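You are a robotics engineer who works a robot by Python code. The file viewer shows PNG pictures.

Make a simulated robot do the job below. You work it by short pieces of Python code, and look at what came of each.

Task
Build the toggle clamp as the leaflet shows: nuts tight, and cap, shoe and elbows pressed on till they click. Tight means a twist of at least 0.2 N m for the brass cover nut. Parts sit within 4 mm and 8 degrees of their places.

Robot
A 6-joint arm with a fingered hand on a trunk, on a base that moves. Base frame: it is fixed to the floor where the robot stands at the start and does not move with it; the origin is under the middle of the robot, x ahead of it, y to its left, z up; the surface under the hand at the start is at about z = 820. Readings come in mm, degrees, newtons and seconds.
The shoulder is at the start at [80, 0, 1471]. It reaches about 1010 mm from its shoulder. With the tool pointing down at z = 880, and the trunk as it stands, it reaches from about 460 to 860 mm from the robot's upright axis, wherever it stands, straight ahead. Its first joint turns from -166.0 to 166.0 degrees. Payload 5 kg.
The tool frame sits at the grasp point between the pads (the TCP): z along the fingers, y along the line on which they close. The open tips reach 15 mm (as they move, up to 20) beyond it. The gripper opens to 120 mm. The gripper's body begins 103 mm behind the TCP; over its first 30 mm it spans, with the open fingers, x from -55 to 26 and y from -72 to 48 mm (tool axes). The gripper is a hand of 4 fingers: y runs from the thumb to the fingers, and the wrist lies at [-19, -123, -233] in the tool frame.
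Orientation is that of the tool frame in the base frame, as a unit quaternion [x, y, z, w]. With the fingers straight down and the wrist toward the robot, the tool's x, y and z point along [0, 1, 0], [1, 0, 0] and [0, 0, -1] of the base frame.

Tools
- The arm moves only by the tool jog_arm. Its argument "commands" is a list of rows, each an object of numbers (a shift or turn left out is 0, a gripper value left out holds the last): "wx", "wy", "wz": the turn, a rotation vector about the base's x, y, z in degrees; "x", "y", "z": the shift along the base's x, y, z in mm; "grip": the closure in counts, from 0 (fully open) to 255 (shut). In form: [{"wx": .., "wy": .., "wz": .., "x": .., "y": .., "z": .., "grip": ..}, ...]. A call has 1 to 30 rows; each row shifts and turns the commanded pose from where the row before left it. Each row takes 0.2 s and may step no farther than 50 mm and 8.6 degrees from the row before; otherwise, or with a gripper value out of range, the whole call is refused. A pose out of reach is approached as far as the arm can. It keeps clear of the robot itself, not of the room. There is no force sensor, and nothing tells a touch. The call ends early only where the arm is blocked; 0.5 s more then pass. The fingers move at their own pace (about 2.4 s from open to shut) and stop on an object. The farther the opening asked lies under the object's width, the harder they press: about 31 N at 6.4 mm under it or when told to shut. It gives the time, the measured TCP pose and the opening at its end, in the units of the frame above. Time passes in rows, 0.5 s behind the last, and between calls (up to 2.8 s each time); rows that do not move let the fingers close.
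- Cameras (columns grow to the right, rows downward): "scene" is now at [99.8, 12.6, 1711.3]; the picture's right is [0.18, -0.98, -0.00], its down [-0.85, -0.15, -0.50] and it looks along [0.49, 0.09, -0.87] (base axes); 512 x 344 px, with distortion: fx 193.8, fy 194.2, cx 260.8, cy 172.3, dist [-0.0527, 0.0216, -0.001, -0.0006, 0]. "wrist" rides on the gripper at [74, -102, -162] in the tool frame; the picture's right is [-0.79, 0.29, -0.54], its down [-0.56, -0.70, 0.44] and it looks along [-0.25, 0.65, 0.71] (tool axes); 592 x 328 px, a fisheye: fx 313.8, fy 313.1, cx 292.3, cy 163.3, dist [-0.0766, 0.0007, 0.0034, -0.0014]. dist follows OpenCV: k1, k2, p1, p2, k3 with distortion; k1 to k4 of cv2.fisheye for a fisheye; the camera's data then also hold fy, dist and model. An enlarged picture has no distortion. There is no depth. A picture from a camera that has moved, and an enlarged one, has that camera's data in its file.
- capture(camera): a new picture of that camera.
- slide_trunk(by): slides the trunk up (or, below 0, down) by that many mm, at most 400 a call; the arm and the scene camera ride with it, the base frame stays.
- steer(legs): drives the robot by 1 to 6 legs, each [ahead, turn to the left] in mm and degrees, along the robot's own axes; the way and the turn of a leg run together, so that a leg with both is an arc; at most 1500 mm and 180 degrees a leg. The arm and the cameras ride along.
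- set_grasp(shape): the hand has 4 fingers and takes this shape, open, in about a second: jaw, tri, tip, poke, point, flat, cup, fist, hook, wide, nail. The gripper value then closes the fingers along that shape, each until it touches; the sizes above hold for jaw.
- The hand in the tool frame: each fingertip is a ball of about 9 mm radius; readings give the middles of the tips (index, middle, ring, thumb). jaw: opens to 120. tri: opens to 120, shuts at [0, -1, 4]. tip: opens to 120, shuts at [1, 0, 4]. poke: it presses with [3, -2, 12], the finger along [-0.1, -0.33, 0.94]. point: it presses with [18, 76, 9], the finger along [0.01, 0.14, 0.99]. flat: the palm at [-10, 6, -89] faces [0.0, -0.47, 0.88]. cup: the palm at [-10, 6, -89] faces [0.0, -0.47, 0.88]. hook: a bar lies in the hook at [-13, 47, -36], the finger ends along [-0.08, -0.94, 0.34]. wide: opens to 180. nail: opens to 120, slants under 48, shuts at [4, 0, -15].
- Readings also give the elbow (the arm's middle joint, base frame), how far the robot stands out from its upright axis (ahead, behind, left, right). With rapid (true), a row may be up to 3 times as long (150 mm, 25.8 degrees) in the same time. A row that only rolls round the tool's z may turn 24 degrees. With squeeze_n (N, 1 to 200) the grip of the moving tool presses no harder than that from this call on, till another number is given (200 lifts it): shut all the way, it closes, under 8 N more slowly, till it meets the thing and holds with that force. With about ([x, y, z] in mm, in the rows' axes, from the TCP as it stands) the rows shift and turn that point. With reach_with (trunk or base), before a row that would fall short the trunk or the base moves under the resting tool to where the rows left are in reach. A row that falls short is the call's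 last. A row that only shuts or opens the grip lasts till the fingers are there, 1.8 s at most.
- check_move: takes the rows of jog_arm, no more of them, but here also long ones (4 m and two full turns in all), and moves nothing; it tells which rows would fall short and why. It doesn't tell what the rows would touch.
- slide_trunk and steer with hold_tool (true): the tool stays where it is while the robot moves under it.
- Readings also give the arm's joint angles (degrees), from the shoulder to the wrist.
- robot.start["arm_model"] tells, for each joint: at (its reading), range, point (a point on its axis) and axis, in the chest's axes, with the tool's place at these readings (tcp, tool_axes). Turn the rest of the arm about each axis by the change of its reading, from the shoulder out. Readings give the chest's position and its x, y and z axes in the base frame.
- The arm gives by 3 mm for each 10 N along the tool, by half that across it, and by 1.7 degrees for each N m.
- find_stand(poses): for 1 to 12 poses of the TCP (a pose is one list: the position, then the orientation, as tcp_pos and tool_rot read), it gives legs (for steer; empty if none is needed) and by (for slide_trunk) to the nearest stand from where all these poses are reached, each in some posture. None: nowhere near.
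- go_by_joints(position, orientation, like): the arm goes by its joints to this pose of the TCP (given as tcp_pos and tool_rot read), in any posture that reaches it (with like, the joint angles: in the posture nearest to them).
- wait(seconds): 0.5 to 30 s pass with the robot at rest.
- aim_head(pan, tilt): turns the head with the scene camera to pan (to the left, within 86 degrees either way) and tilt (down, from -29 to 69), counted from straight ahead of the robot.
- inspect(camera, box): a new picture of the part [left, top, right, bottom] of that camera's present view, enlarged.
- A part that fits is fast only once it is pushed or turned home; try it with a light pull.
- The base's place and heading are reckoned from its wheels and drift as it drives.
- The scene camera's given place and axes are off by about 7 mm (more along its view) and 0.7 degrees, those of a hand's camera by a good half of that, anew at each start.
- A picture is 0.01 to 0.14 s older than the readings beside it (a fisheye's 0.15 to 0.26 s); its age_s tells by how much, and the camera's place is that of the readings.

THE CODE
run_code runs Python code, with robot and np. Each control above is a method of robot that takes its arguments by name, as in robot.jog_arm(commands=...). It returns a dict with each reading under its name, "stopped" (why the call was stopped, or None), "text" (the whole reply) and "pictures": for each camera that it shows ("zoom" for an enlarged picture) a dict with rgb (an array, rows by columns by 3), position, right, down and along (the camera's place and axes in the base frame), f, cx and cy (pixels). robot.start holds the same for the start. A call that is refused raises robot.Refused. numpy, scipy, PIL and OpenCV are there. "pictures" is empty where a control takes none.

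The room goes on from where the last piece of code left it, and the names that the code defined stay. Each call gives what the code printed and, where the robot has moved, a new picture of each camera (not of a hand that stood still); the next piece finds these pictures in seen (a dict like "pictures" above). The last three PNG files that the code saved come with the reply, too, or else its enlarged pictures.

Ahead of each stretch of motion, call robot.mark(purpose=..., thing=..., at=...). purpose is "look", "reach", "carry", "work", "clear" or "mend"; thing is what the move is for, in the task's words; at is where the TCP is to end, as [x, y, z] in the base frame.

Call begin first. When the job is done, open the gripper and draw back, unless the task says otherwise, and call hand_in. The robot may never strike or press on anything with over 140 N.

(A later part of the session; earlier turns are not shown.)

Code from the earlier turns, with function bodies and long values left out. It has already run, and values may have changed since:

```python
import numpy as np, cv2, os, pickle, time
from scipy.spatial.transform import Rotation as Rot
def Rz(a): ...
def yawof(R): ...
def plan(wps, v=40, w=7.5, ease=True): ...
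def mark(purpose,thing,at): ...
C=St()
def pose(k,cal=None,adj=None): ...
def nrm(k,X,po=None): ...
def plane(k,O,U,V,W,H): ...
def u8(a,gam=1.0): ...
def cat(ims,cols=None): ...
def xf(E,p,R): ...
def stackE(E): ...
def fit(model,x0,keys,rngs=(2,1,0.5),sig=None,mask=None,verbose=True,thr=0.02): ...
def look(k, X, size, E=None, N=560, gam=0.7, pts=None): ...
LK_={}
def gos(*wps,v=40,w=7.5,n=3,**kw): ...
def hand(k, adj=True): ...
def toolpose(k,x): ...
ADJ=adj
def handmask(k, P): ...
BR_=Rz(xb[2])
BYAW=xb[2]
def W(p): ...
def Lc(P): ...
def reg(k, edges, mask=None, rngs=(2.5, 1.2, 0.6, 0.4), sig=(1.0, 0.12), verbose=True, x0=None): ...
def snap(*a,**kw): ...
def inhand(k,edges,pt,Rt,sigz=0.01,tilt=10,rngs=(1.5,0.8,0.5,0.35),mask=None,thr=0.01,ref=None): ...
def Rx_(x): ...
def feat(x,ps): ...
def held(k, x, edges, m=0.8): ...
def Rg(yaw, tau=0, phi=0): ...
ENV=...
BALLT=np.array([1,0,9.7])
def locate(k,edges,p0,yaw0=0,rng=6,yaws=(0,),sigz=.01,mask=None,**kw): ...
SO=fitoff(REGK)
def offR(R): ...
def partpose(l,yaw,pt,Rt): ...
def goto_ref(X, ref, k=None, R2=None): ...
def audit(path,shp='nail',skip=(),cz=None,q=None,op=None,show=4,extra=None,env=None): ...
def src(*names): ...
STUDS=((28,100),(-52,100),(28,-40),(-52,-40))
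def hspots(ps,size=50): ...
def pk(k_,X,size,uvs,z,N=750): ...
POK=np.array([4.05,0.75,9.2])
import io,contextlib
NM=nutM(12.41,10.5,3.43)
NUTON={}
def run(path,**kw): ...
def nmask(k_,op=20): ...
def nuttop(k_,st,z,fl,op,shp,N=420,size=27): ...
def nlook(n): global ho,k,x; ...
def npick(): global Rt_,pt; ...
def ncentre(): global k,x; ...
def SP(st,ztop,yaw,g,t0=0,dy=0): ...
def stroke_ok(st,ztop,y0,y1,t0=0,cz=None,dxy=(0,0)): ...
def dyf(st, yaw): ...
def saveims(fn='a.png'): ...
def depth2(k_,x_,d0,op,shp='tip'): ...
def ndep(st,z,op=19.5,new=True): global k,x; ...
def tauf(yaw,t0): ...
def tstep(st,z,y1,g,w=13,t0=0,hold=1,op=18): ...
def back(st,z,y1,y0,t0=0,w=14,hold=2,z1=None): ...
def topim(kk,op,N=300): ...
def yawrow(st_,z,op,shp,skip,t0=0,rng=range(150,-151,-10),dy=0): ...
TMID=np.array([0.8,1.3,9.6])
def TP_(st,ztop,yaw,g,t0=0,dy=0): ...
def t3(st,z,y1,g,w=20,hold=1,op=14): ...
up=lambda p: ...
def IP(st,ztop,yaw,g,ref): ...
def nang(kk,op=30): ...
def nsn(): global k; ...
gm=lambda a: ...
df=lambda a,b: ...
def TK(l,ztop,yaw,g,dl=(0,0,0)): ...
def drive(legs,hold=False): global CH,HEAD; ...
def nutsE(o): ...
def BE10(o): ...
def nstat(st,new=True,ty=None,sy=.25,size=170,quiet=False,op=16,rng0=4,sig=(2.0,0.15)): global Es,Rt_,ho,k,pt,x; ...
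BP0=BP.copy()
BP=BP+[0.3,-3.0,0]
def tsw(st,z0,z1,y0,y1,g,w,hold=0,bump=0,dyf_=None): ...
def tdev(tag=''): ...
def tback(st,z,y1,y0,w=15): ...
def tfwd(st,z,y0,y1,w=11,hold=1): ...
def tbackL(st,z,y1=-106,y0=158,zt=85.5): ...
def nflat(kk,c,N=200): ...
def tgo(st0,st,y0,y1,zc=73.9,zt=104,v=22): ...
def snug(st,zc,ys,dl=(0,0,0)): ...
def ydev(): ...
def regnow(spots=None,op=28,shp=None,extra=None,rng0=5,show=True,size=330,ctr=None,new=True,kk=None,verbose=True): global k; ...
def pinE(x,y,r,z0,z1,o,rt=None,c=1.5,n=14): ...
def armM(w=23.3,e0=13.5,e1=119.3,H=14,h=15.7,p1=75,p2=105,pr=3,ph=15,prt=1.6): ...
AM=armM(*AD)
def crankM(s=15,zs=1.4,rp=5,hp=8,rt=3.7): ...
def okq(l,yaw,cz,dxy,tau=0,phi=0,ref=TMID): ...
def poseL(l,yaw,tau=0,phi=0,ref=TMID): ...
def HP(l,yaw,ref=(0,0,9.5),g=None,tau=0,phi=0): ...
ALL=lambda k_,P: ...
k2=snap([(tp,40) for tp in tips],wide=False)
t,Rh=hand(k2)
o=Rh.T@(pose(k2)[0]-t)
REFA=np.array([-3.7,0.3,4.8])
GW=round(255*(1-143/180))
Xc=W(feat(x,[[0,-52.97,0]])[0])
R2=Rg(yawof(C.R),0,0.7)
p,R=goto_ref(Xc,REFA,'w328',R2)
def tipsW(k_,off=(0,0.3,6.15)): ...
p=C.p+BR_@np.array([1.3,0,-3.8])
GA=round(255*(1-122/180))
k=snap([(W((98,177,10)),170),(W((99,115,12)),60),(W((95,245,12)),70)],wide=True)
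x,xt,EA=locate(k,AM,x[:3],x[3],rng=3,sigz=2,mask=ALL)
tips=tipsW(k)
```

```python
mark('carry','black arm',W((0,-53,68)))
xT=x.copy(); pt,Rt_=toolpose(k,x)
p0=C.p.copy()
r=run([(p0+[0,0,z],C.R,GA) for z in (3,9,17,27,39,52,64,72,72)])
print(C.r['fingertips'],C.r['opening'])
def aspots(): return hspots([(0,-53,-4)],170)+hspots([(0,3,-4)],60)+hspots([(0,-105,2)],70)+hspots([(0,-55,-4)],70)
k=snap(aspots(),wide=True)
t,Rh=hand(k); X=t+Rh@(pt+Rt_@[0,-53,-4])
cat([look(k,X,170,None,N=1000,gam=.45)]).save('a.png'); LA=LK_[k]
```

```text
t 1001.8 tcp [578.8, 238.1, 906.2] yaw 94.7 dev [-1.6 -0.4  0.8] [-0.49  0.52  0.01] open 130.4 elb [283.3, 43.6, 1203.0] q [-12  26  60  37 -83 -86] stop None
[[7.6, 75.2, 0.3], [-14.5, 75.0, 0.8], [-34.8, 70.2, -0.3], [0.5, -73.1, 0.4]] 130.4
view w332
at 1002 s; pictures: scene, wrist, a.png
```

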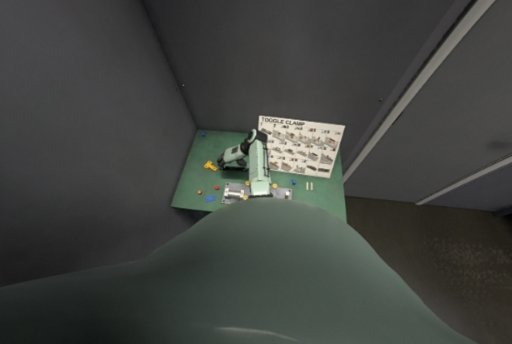

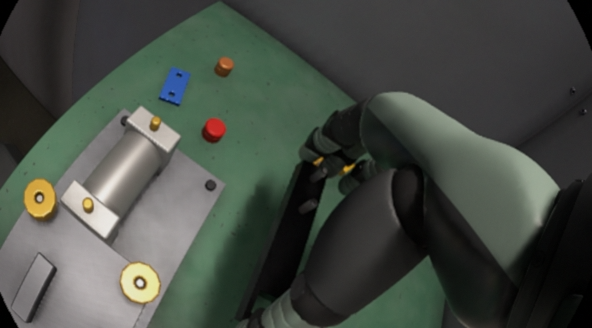

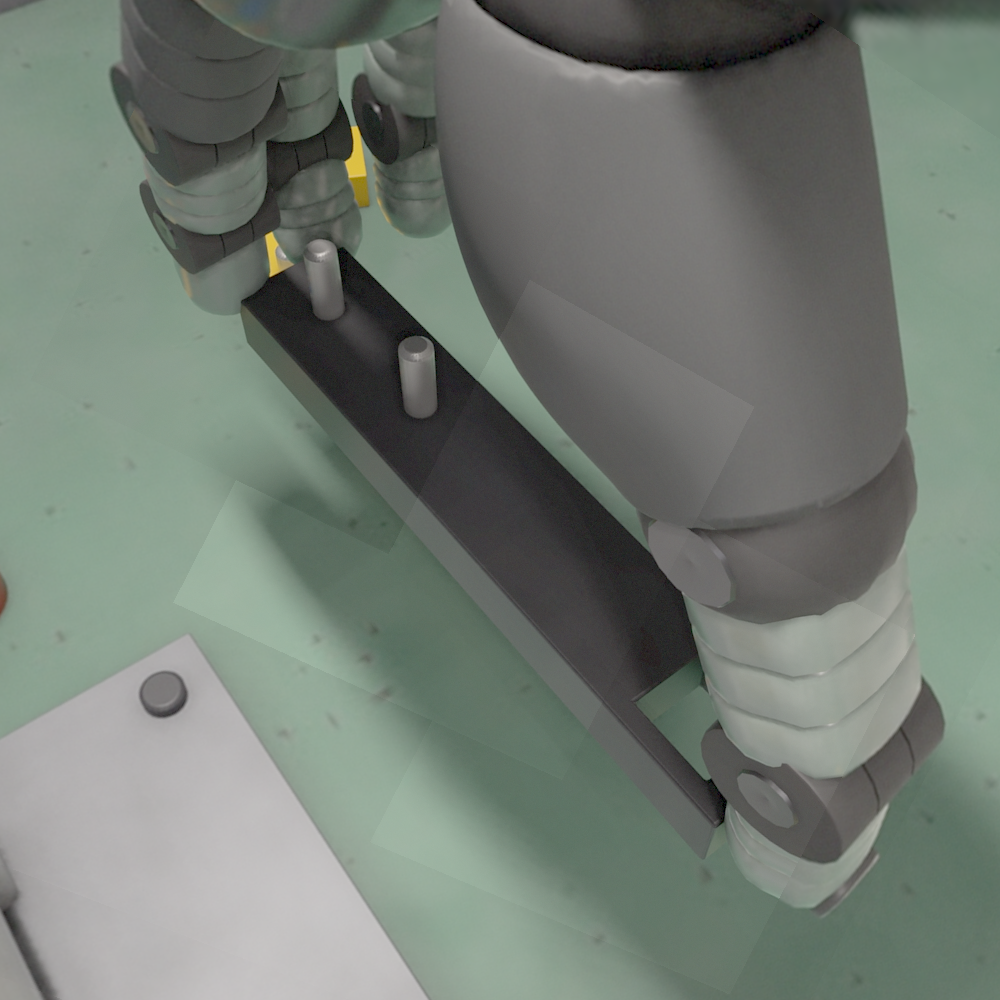

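```python
def polymask(k0,LK,polys):
    O,U,V=LK; PG=[(nrm(k0,np.array([O+U*u+V*v for u,v in pl]))*200).astype(np.float32).reshape(-1,1,2) for pl in polys]
    def f(kk,X):
        q=nrm(kk,X)*200
        return np.array([all(cv2.pointPolygonTest(g,(float(a),float(b)),True)<-0.8 for g in PG) for a,b in q])
    return f
mA=polymask(k,LA,[[(440,-300),(436,180),(468,290),(538,400),(632,510),(678,600),(696,660),(710,720),(698,740),(702,775),(720,800),(726,830),(735,880),(800,930),(1400,930),(1400,-300)]])
pt=pt+Rt_@np.array([0,-2.0,0])
x,pt,Rt_,EA=inhand(k,AM,pt,Rt_,sigz=3,mask=mA,rngs=(2,1,.6,.4,.3))
print(np.degrees(Rot.from_matrix(Rt_@toolpose('w331',xT)[1].T).as_rotvec()))
cat([look(k,X,170,EA,N=1000,gam=.45)]).save('a.png')
def boxS(x0,x1,y0,y1,z0,z1,r=2,step=7):
    g=lambda a,b: np.linspace(a+r,b-r,max(2,int((b-a)/step)+1))
    return np.array([[a,b,c,r] for a in g(x0,x1) for b in g(y0,y1) for c in (z0+r,z1-r)])
def toTool(S): return np.c_[S[:,:3]@Rt_.T+pt,S[:,3]]
exA=toTool(boxS(-12,12,-120,14,-14,0))
def PL(l,yaw,g=None): return (*partpose(l,yaw,pt,Rt_),C.g if g is None else g)
def PLc(c,yaw,off): return PL(np.array(c,float)-Rz(yaw)@np.array(off,float),yaw)
wps=[PLc((75,140,125),140,(0,-53,0)),PLc((35,50,135),75,(0,-53,0)),PLc((4,-40,122),10,(0,-53,0)),PL((0,0,106),-0.4),PL((0,0,97),-0.4)]
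pa=plan(wps,25,8)
ENV.pop('arm',None)
audit(pa+[PL((0,0,70.75),-0.4)],'jaw',op=131,extra=exA,show=8); audit(pa,'jaw',op=131,extra=exA,show=8)
```

```text
x [ 583.74  186.78  903.25 -175.67    0.06    0.31] sd [0.11 0.12 0.27 0.05 0.11 0.15]
  w332 248/348 med 0.06
  tool [ -0.55 -52.6    2.93] local [ 97.12 125.09  86.84] yaw -178.48 tilt [0.06 0.31]
[0.16 0.3  0.33]
margins [141.7  61.3  38.5 126.   10.   70.9] err 0.01 max step [1.2 3.7 6.9 5.8 3.9 9.3]
rows 27 [(-6.2, 'part', 'crank', 26), (-2.9, 'thumb', 'frame', 26), (-0.0, 'part', 'postF', 26), (4.0, 'part', 'nutFR', 26), (10.0, 'thumb', 'handle', 26), (13.5, 'part', 'sFR', 26), (19.9, 'ring', 'postN', 26), (24.0, 'part', 'nutFL', 2)]
margins [141.7  61.3  38.5 126.   10.   73.6] err 0.01 max step [1.2 3.7 6.9 5.8 3.9 9.3]
rows 26 [(4.0, 'part', 'crank', 25), (12.5, 'part', 'nutFR', 25), (19.3, 'thumb', 'handle', 25), (20.1, 'part', 'sFR', 25), (23.4, 'thumb', 'frame', 25), (24.0, 'part', 'nutFL', 2), (25.4, 'ring', 'postN', 25), (25.7, 'mid', 'postF', 25)]
at 1002 s; pictures: a.png
```

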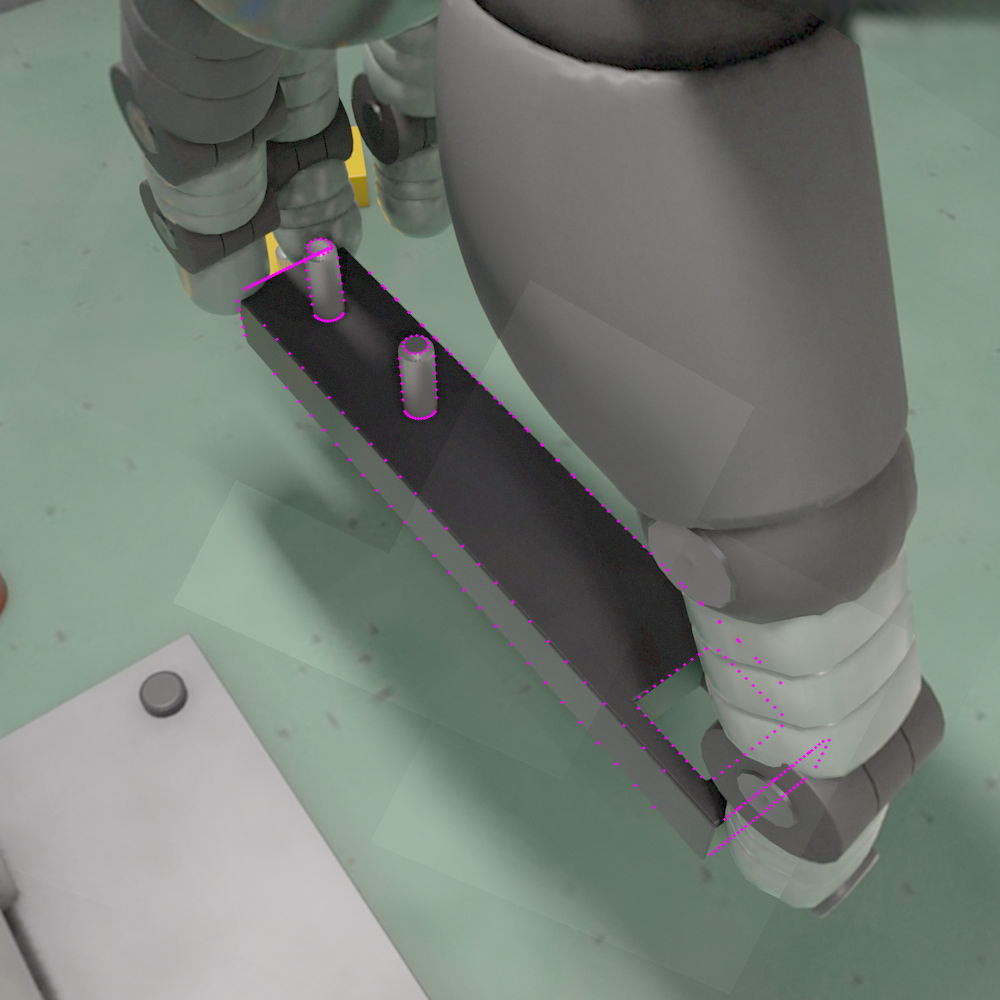

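```python
r=run(pa+[pa[-1]]*3)
print(C.r['fingertips'],C.r['opening'])
def crankE(o):
    return xf(crankM()(o-np.array([0,0,71.])),[0,0,71],Rz(-0.4))
def BE11(o): return BE10(o)+crankE(o)
BEM=BE11
MSP=[(W((*c,62)),55) for c in STUDS]+[(W((-12,30,56)),200),(W((-26,52,62)),80),(W((-51,-90,75)),45),(W((0,-107,56)),50),(W((0,0,66)),50),(W((10,-40,56)),110)]
def pstat(M,spots,hm,sigz=1.0,new=True,rng0=3,ctr=(0,-30,75),size=220,feats=((0,0,0),),gam=.55,hull=None,tilt=10,zoom=None,show=True,quiet=False):
    global k,x,pt,Rt_,EA,EM
    pt0,Rt0=pt.copy(),Rt_.copy()
    if new: k=snap(spots+MSP,wide=True)
    ADJ.pop(k,None)
    with contextlib.redirect_stdout(io.StringIO()): x,p_,R_,EA=inhand(k,M,pt,Rt_,sigz=sigz,mask=hm,rngs=(1,.6,.4,.3),tilt=tilt)
    hd=held(k,x,hull or M); oc=[held(k,np.r_[W((*c,z)),0,0,0],NM,2) for c,z in NUTON.items()]
    def mk(k_,P):
        L=Lc(P); on=np.any([(np.hypot(L[:,0]-c[0],L[:,1]-c[1])<13.5)&(L[:,2]>59) for c in NUTON],axis=0)
        return hm(k_,P)&hd(k_,P)&(on|np.all([f(k_,P) for f in oc],axis=0))
    EM=reg(k,BEM,mask=mk,rngs=[r_ for r_ in (5,3,1.5,.8,.5,.3) if r_<=rng0],verbose=not quiet,sig=(2,.15))
    x,pt,Rt_,EA=inhand(k,M,p_,R_,sigz=sigz,mask=hm,rngs=(.4,.3,.25),tilt=tilt)
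    print('feat',feat(x,feats).round(2).tolist(),'change',pt-pt0,np.degrees(Rot.from_matrix(Rt_@Rt0.T).as_rotvec()),'hand-cmd',hand(k)[0]-C.p-offR(C.R),'tilt local',(Rz(-BYAW)@[x[4],x[5],0])[:2])
    if show:
        P,T=stackE(EM); m=mk(k,P); Pa,Ta=stackE(EA); ma=hm(k,Pa); EE=[(P[m],T[m]),(Pa[ma],Ta[ma])]
        cat([look(k,W(ctr),size,EE,N=800,gam=gam)]+([look(k,W(zoom[0]),zoom[1],EE,N=800,gam=gam)] if zoom else [])).save('a.png')
pstat(AM,aspots(),mA,feats=((0,0,-14),(0,-105,-14)),zoom=((0,0,78),60))
```

```text
t 1007.8 tcp [497.8, 5.3, 915.7] yaw -87.1 dev [-0.3  0.6 -0.2] [ 0.55 -0.54  0.08] open 120.7 elb [144.0, 16.5, 1149.1] q [ -18    4   92  -37 -104   98] stop None
[[8.0, 70.1, 4.6], [-14.4, 69.4, 3.7], [-35.7, 70.9, -0.1], [1.7, -73.4, 2.3]] 120.7
view w333
x [-0.69 -0.2   1.64  0.1  -0.11 -0.13] sd [0.41 0.36 0.18 0.09 0.11 0.04]
  w333 289/764 med 0.16
x [493.34  58.38 914.28   2.88   0.2    0.06] sd [0.15 0.12 0.35 0.08 0.14 0.22]
  w333 145/348 med 0.08
  tool [ -1.03 -52.9    3.54] local [ 0.53  1.29 97.87] yaw 0.06 tilt [0.2  0.06]
feat [[0.51, 1.34, 83.87], [0.63, -103.66, 83.5]] change [-0.48 -0.3   0.61] [-0.33 -0.74 -0.46] hand-cmd [0.94 1.02 0.99] tilt local [0.2  0.05]
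at 1008 s; pictures: scene, wrist, a.png
```

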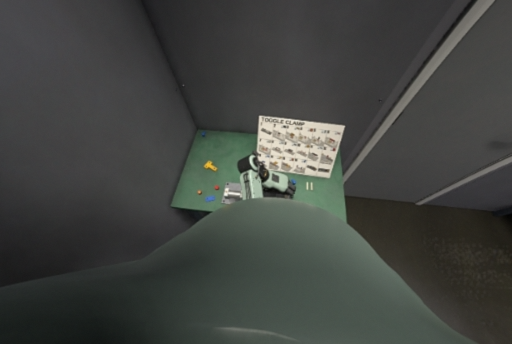

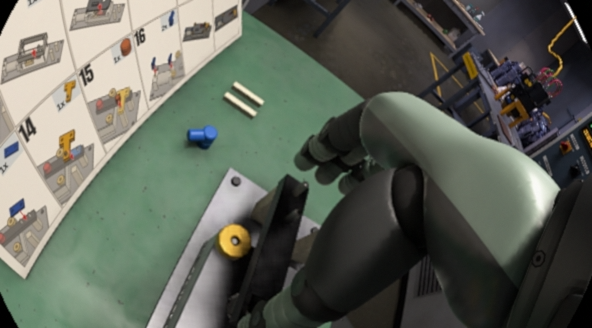

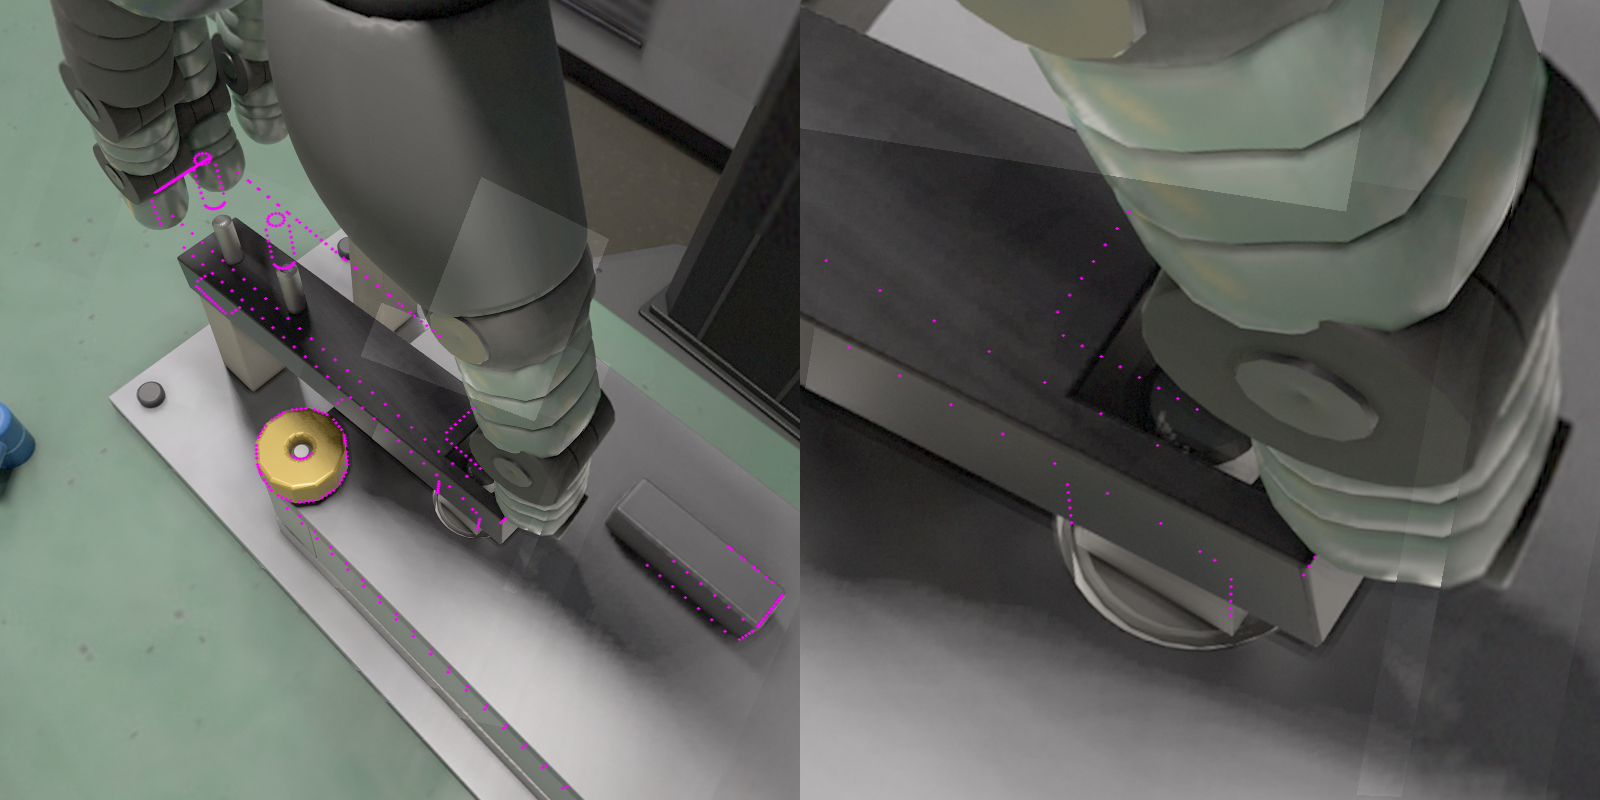

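```python
k=snap([(W((0,-53,70)),170),(W((0,0,72)),50),(W((0,-105,70)),70),(W((5,-55,70)),80)]+MSP,wide=True)
Xc=W((0,-53,70))
im=look(k,Xc,170,None,N=1000,gam=.45); LB=LK_[k]
cat([im]).save('a.png')
cat([look(k,W((0,0,72)),55,None,N=700,gam=.4),look(k,W((0,-105,66)),60,None,N=700,gam=.4)]).save('b.png')
```

```text
view w334
at 1008 s; pictures: a.png, b.png
```

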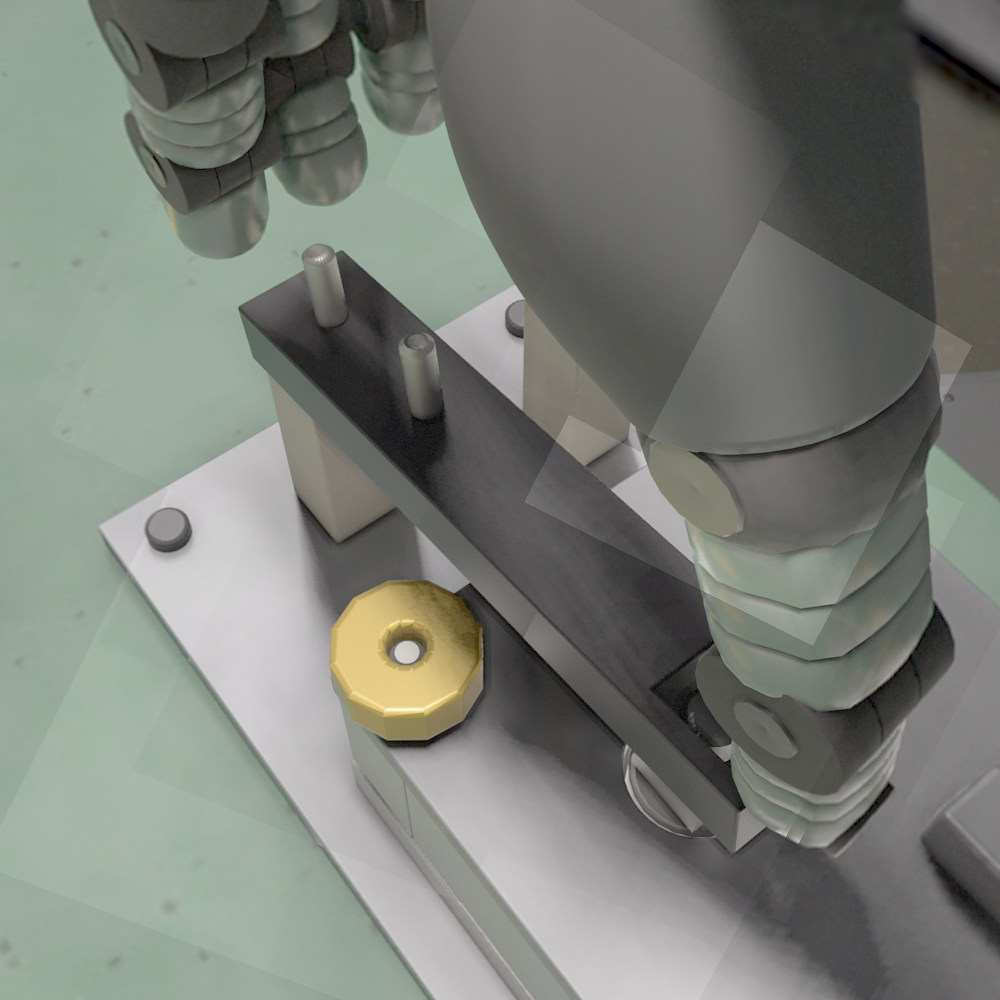

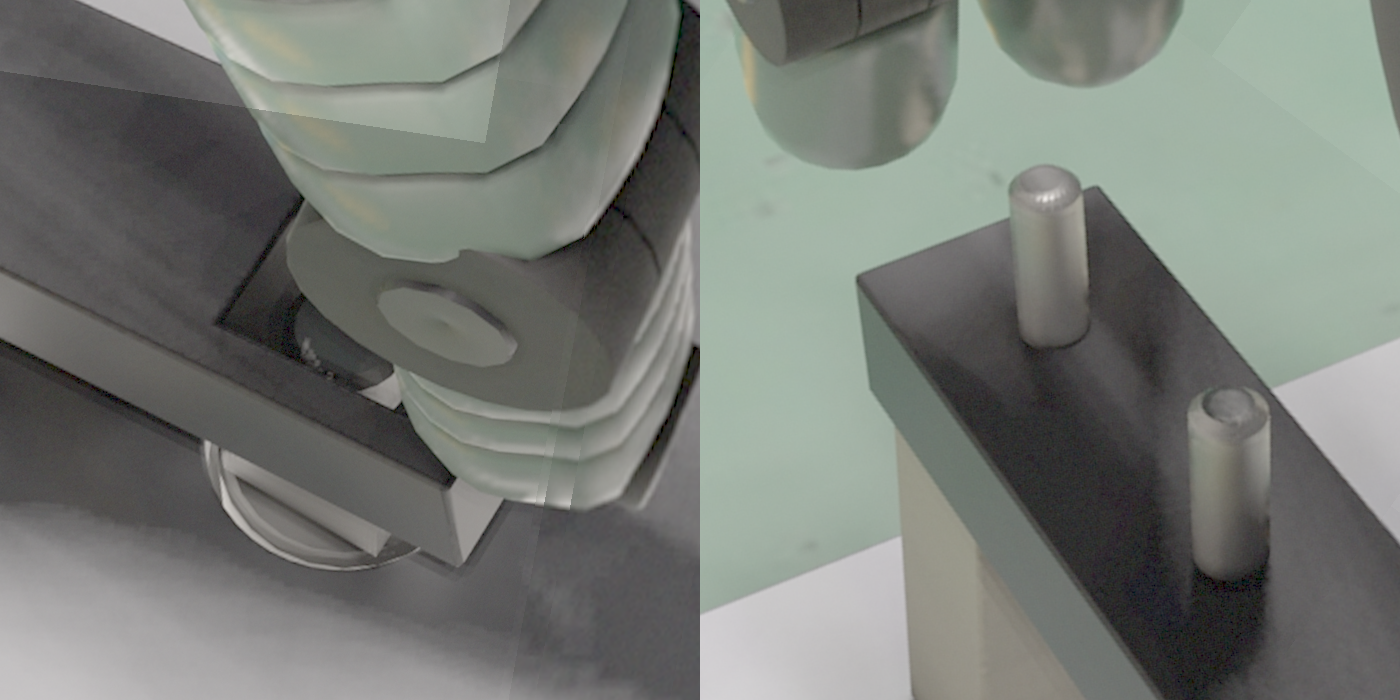

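```python
mB=polymask(k,LB,[[(425,-300),(425,100),(470,230),(540,340),(640,440),(690,550),(708,640),(695,665),(700,700),(730,740),(735,800),(780,840),(840,860),(900,800),(1400,800),(1400,-300)]])
def freefit(k_,M,l0,yaw,tl,mask,rngs=(3,2,1,.6,.4,.3),sig=(5,5,5,5,5,5)):
    def m(x_,kk):
        Q=Rx_(x_); return xf(M(Q.T@(pose(kk)[0]-x_[:3])),x_[:3],Q)
    tb=BR_@[tl[0],tl[1],0]
    x_=fit(m,[*W(l0),BYAW+yaw,tb[0],tb[1]],[k_],rngs=rngs,sig=sig,mask=mask,thr=.01)
    print('  local',Lc(x_[:3]),'yaw %.2f'%(x_[3]-BYAW),'tilt',(Rz(-BYAW)@[x_[4],x_[5],0])[:2]); return x_,m(x_,k_)
ADJ[k]=ADJ['w333'].copy()
print(np.round(pk(k,Xc,170,[(239,307),(341,251)],70.3,N=1000),1),np.round(pk(k,Xc,170,[(733,851)],70,N=1000),1),np.round(pk(k,Xc,170,[(738,812),(651,688)],84,N=1000),1))
x,EA=freefit(k,AM,(0,1,83.5),0,(6.5,0),mB)
hd=held(k,x,AM)
def mk(k_,P): 
    L=Lc(P); on=np.hypot(L[:,0]-28,L[:,1]+40)<13.5
    return mB(k_,P)&hd(k_,P)&((on&(L[:,2]>59))|held(k,np.r_[W((28,-40,71.7)),0,0,0],NM,2)(k_,P))
EM=reg(k,BEM,mask=mk,rngs=(2,1.5,.8,.5,.3),sig=(2,.15))
x,EA=freefit(k,AM,Lc(x[:3]),x[3]-BYAW,(Rz(-BYAW)@[x[4],x[5],0])[:2],mB,rngs=(1.5,.8,.5,.3))
print(feat(x,[[0,0,-14],[0,8,-14],[0,-8,-14],[0,-116,-14]]),np.round([Lc(v) for v in tipsW(k)],1))
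P,T=stackE(EM); m=mk(k,P)
cat([look(k,W((0,-30,70)),220,[(P[m],T[m])]+EA,N=900,gam=.45),look(k,W((0,0,72)),55,xf(crankE(Lc(pose(k)[0])),BP,BR_)+EA,N=900,gam=.4)]).save('a.png')
```

```text
[[  12.9 -116.2   70.3]
 [ -10.  -116.3   70.3]] [[ 9.8 16.1 70. ]] [[10.3 14.7 84. ]
 [ 7.6 -6.8 84. ]]
x [492.45  59.1  903.2    3.1    7.26   0.01] sd [0.12 0.1  0.3  0.05 0.1  0.15]
  w334 251/348 med 0.04
  local [-0.32  2.04 86.79] yaw 0.29 tilt [ 7.26 -0.34]
x [-0.09 -0.73  2.28  0.25 -0.09  0.05] sd [0.37 0.43 0.18 0.1  0.1  0.04]
  w334 341/764 med 0.14
x [493.16  58.81 903.83   3.27   7.45  -0.03] sd [0.12 0.1  0.3  0.05 0.1  0.16]
  w334 251/348 med 0.05
  local [ 0.37  1.72 87.42] yaw 0.46 tilt [ 7.44 -0.39]
[[   0.47    3.53   73.54]
 [   0.4    11.46   74.57]
 [   0.54   -4.4    72.5 ]
 [   1.45 -111.49   58.53]] [[  10.7 -122.3   90.3]
 [ -11.7 -121.7   90.8]
 [ -33.1 -123.2   94.3]
 [   4.    21.2   93.7]]
at 1008 s; pictures: a.png
```

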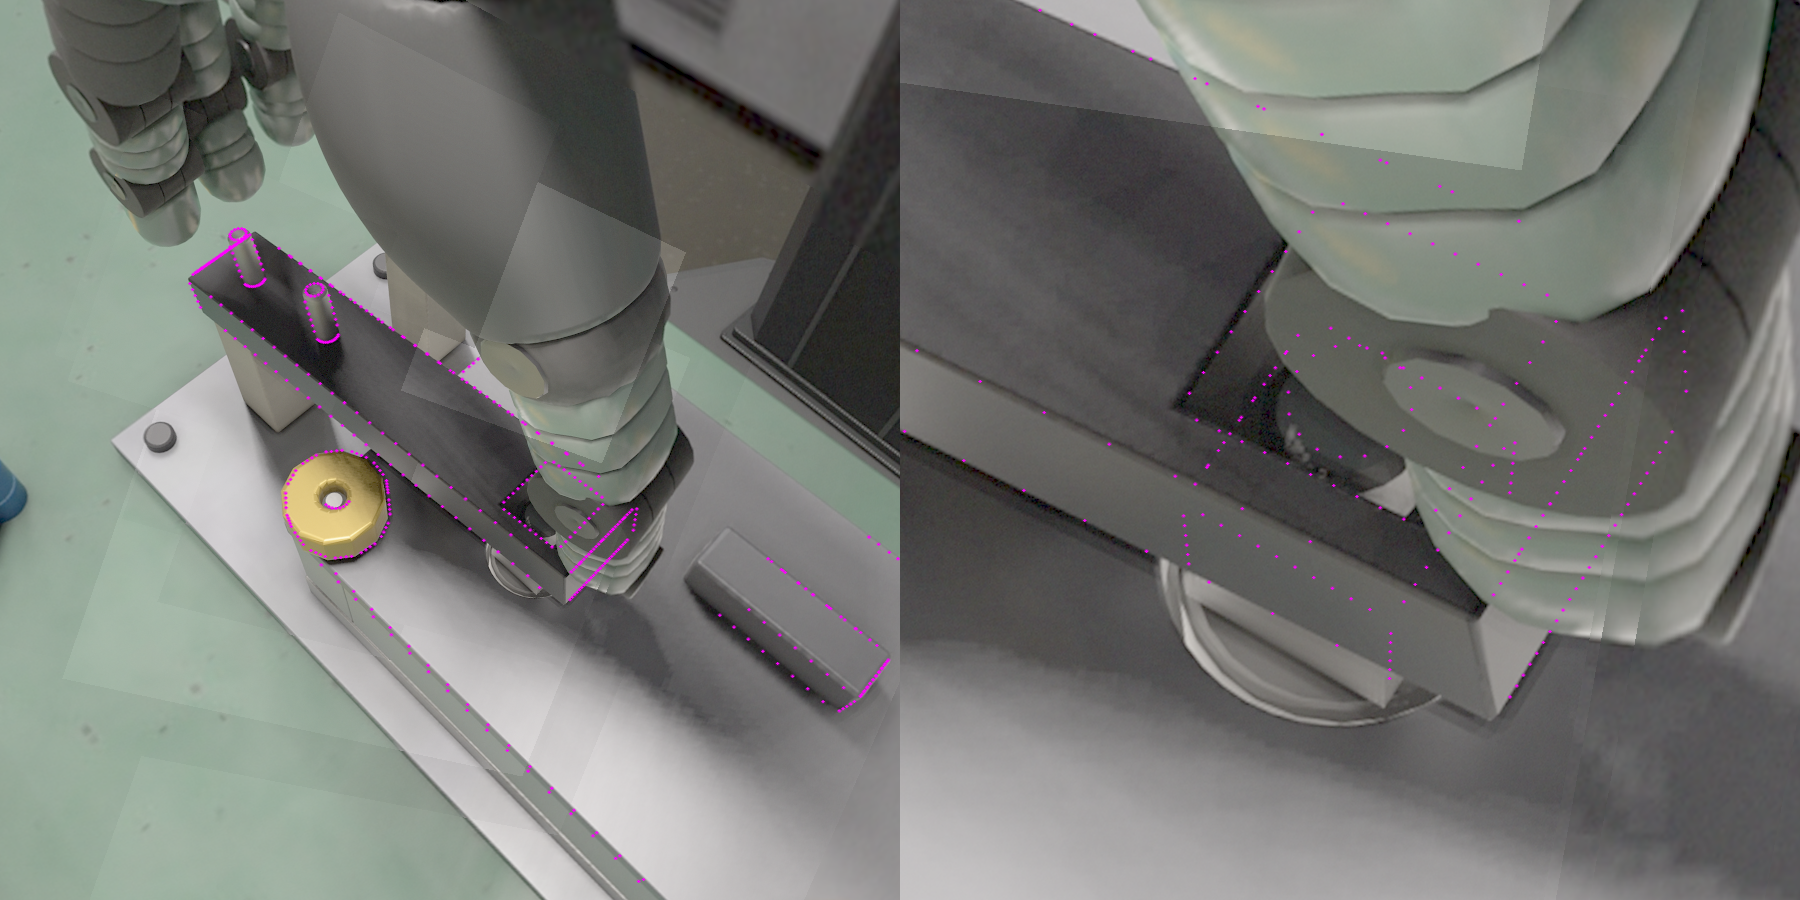

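```python
def tv(kk,ptool,size,N=600,gam=.5):
    t,Rh=hand(kk); o=pose(kk)[0]; X=t+Rh@np.array(ptool,float); a=X-o; a/=np.linalg.norm(a); r_=np.cross(a,-Rh[:,2]); r_/=np.linalg.norm(r_); d=np.cross(a,r_); res=size/N
    im,_=plane(kk,X-(r_+d)*res*(N-1)/2,r_*res,d*res,N,N); im=u8(im,gam).copy(); cv2.drawMarker(im,(N//2,N//2),(0,255,255),cv2.MARKER_CROSS,11,1); return im
cat([tv('w332',(0.5,-73,7),60),tv('w334',(0.5,-73,7),60)]).save('a.png')
```

```text
at 1008 s; pictures: a.png
```

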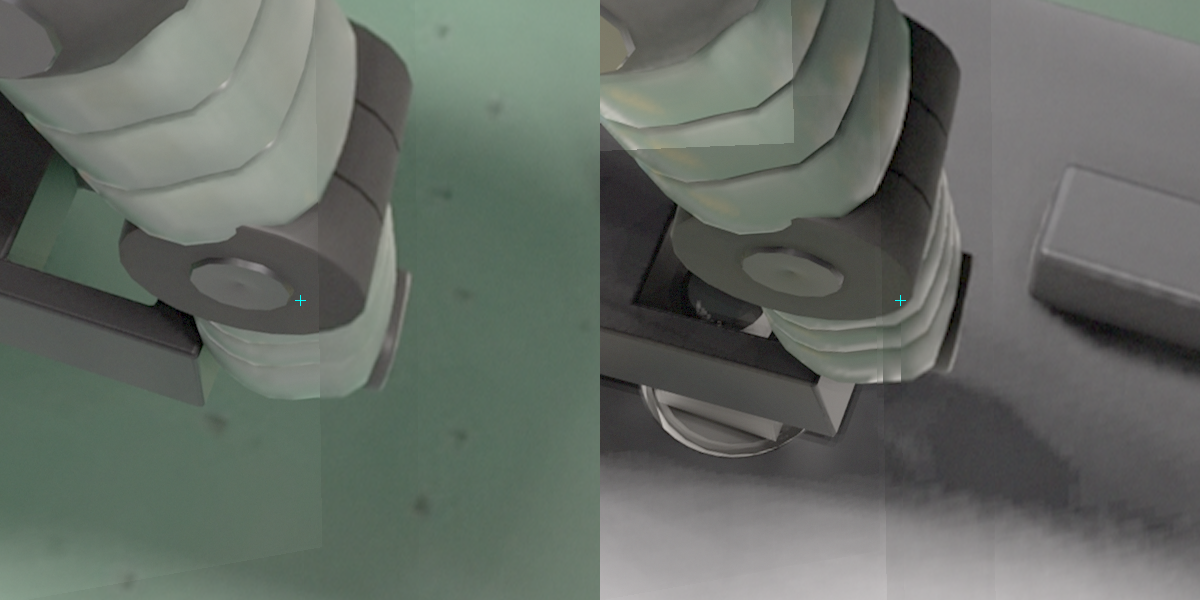

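```python
mark('mend','black arm',W((0,-53,80)))
ADJ[k][2]-=1.3
THW=np.array([-0.4,-80.7,1.75])
p,R=goto_ref(W((1,29.5,84)),THW,k)
print(p-C.p)
p0=C.p.copy()
r=run([(p0+(p-p0)*[.5,.5,0],C.R,GW),(p0+(p-p0)*[1,1,.3],C.R,GW),(p0+(p-p0)*[1,1,.7],C.R,GW),(p,C.R,GW)]+[(p+BR_@[0,-d,0],C.R,GW) for d in (2,4,5.5,7)])
k=snap([(W((0,-53,70)),170),(W((0,0,72)),50),(W((0,-105,70)),70),(W((5,-55,70)),80)]+MSP,wide=True)
print(np.round([Lc(v) for v in tipsW(k)],1))
im=look(k,Xc,170,None,N=900,gam=.45); LB=LK_[k]
cat([im,look(k,W((0,5,72)),60,None,N=900,gam=.4)]).save('a.png')
```

```text
[ -0.77   0.75 -15.14]
t 1010.1 tcp [497.7, -0.6, 899.8] yaw -87.0 dev [ 0.   0.9 -1. ] [ 0.21 -0.55  0.19] open 144.0 elb [142.4, 17.7, 1146.7] q [ -17    4   90  -37 -101   99] stop None
view w335
[[   9.8 -139.3   80.8]
 [ -11.4 -140.1   79.3]
 [ -33.7 -140.9   84.2]
 [   1.6   23.3   83.1]]
at 1010 s; pictures: scene, wrist, a.png
```

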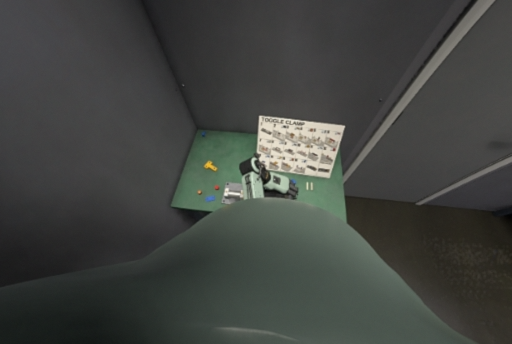

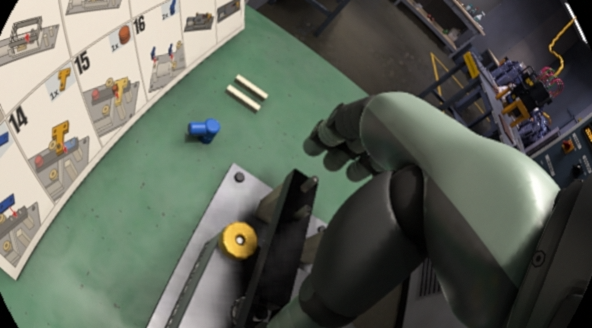

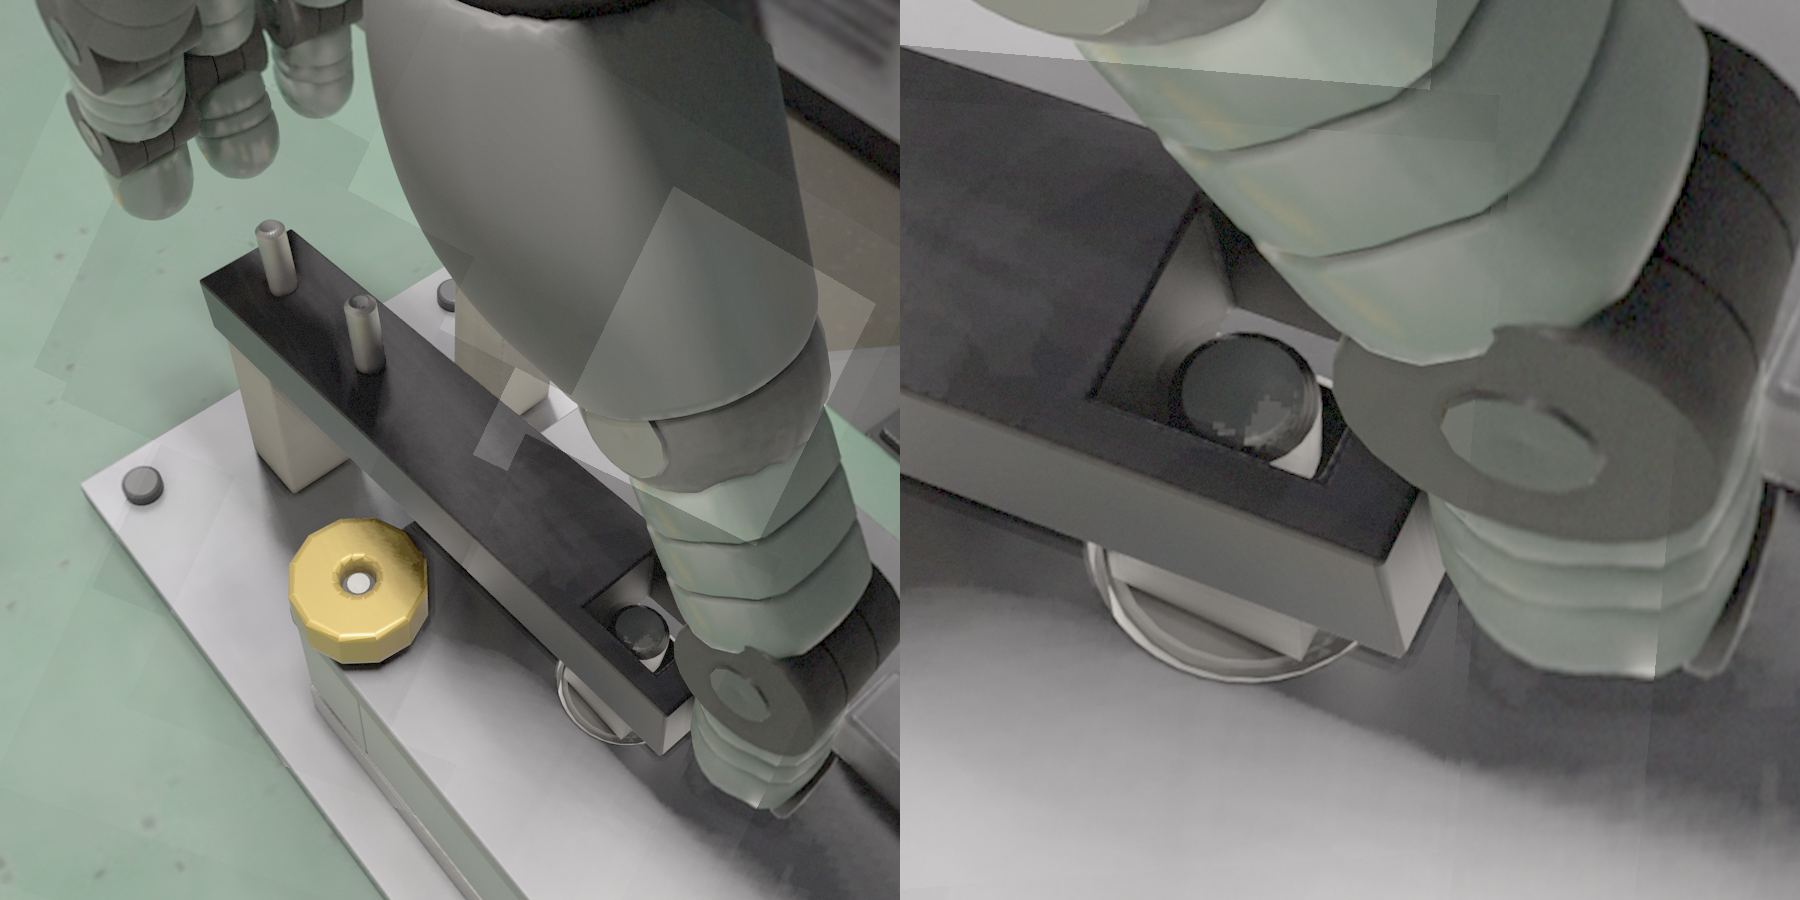

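```python
def armnow(l0,yaw,tl,mB,new=False,rng0=2):
    global x,EA,EM,k
    if new: k=snap([(W((0,-53,70)),170),(W((0,0,72)),50),(W((0,-105,70)),70),(W((5,-55,70)),80),(W((20,-125,8)),80)]+MSP,wide=True)
    ADJ.pop(k,None)
    with contextlib.redirect_stdout(io.StringIO()): x,EA=freefit(k,AM,l0,yaw,tl,mB)
    hd=held(k,x,AM); hn=held(k,np.r_[W((28,-40,71.7)),0,0,0],NM,2)
    def mk(k_,P):
        L=Lc(P); on=np.hypot(L[:,0]-28,L[:,1]+40)<13.5
        return mB(k_,P)&hd(k_,P)&((on&(L[:,2]>59))|hn(k_,P))
    EM=reg(k,BEM,mask=mk,rngs=(rng0,1.5,.8,.5,.3),sig=(2,.15))
    x,EA=freefit(k,AM,Lc(x[:3]),x[3]-BYAW,(Rz(-BYAW)@[x[4],x[5],0])[:2],mB,rngs=(2,1.5,.8,.5,.3))
    print(feat(x,[[0,0,-14],[0,-8,-14],[0,-116,-14]]).round(1).tolist(),'thumb',Lc(tipsW(k)[3]))
    P,T=stackE(EM); m=mk(k,P)
    cat([look(k,W((0,-40,70)),200,[(P[m],T[m])]+EA,N=800,gam=.45),look(k,W((0,3,74)),55,xf(crankE(Lc(pose(k)[0])),BP,BR_)+EA,N=800,gam=.4)]).save('a.png')
mB=polymask(k,LB,[[(362,-300),(362,80),(400,220),(480,340),(575,410),(630,490),(665,570),(680,620),(672,660),(692,700),(692,760),(740,810),(790,825),(850,740),(910,620),(900,400),(900,-300)]])
armnow((0,0,85.5),0.3,(7.3,0),mB)
```

```text
x [-0.26  0.88  0.09  0.04  0.22 -0.13] sd [0.32 0.46 0.2  0.12 0.1  0.04]
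  w335 310/764 med 0.26
x [493.2   57.97 903.04   3.07   7.35  -0.08] sd [0.12 0.09 0.28 0.05 0.1  0.15]
  w335 268/348 med 0.05
  local [ 0.37  0.89 86.63] yaw 0.26 tilt [ 7.34 -0.44]
[[0.5, 2.7, 72.7], [0.5, -5.3, 71.7], [1.1, -112.4, 57.9]] thumb [ 0.73 24.5  83.42]
at 1010 s; pictures: a.png
```

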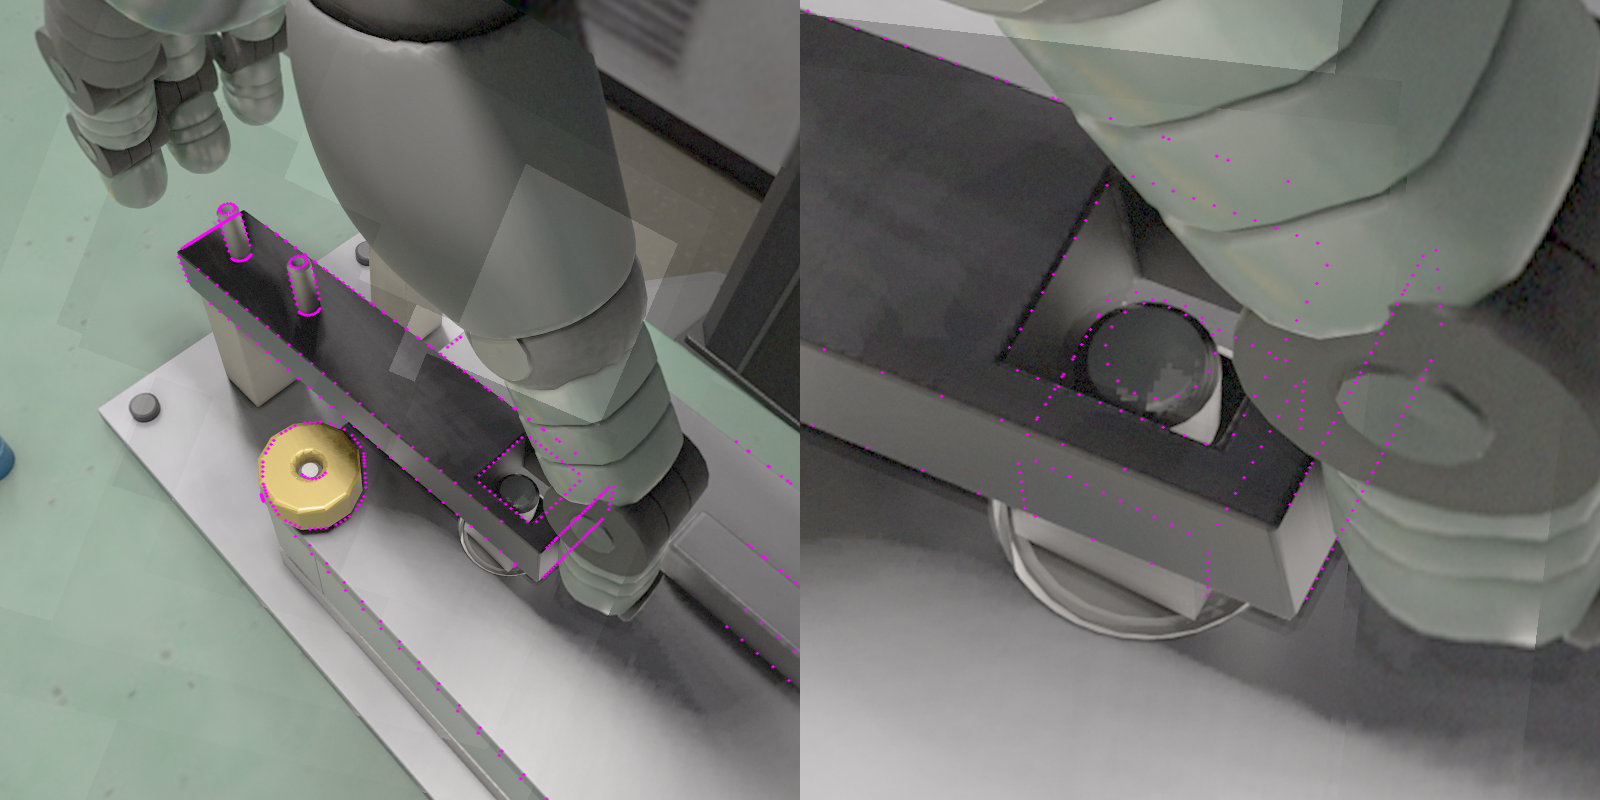

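```python
p=C.p.copy()
r=run([(p+BR_@[0,-d,0],C.R,GW) for d in (1,2,3)])
armnow((0,-1,80),0.3,(5,0),mB,new=True)
```

```text
t 1011.0 tcp [497.9, -6.0, 900.9] yaw -87.0 dev [ 0.1 -1.5  0.1] [ 0.21 -0.55  0.19] open 143.7 elb [140.1, 15.5, 1147.3] q [ -17    4   90  -37 -101   99] stop None
view w336
x [-0.48  1.31  1.05  0.21 -0.09  0.  ] sd [0.28 0.4  0.16 0.1  0.08 0.04]
  w336 350/764 med 0.17
x [494.55  57.86 888.83   2.52   0.2   -0.63] sd [0.09 0.05 0.22 0.05 0.1  0.15]
  w336 284/348 med 0.05
  local [ 1.71  0.7  72.42] yaw -0.29 tilt [ 0.17 -0.64]
[[1.9, 0.7, 58.4], [1.8, -7.3, 58.4], [1.3, -115.3, 58.1]] thumb [ 0.8  20.97 84.33]
at 1011 s; pictures: scene, wrist, a.png
```

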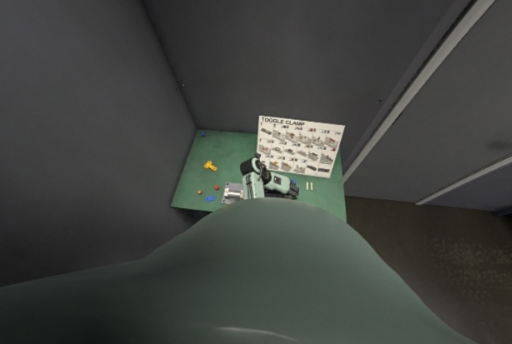

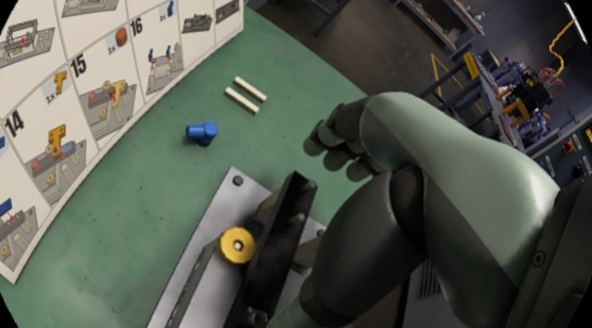

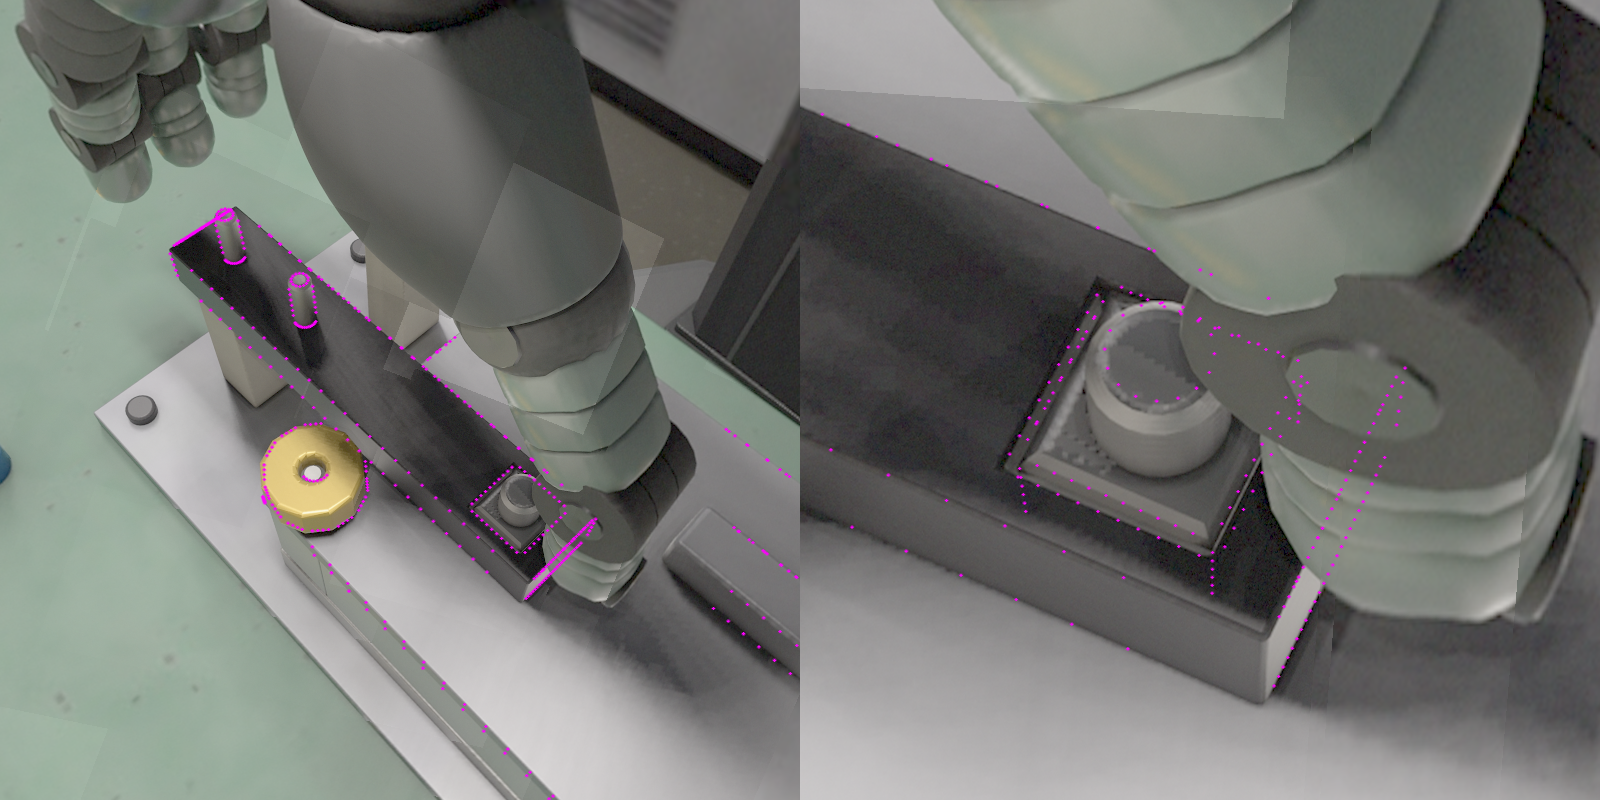

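```python
kE2=snap([(W((88,-140,12)),60),(W((88,-140,12)),45),(W((28,-40,69)),40)],wide=True)
print('FR flats',nflat(kE2,STUDS[2])[0])
ims=[]
for box in ([120,5,210,100],[170,0,250,55],[75,35,155,135],[35,95,115,200]):
    r_=robot.inspect(camera='wrist',box=box); ims.append(r_['pictures']['zoom']['rgb'])
cat(ims,2).save('c.png')
cat([look(kE2,W((88,-140,12)),60,None,N=600)]+[look(kk,W((88,-140,12))+(BP0-BP),60,None,N=600) for kk in ('w168','w167')]).save('b.png')
```

```text
view w337
FR flats 23.943115371365927
at 1011 s; pictures: c.png, b.png
```

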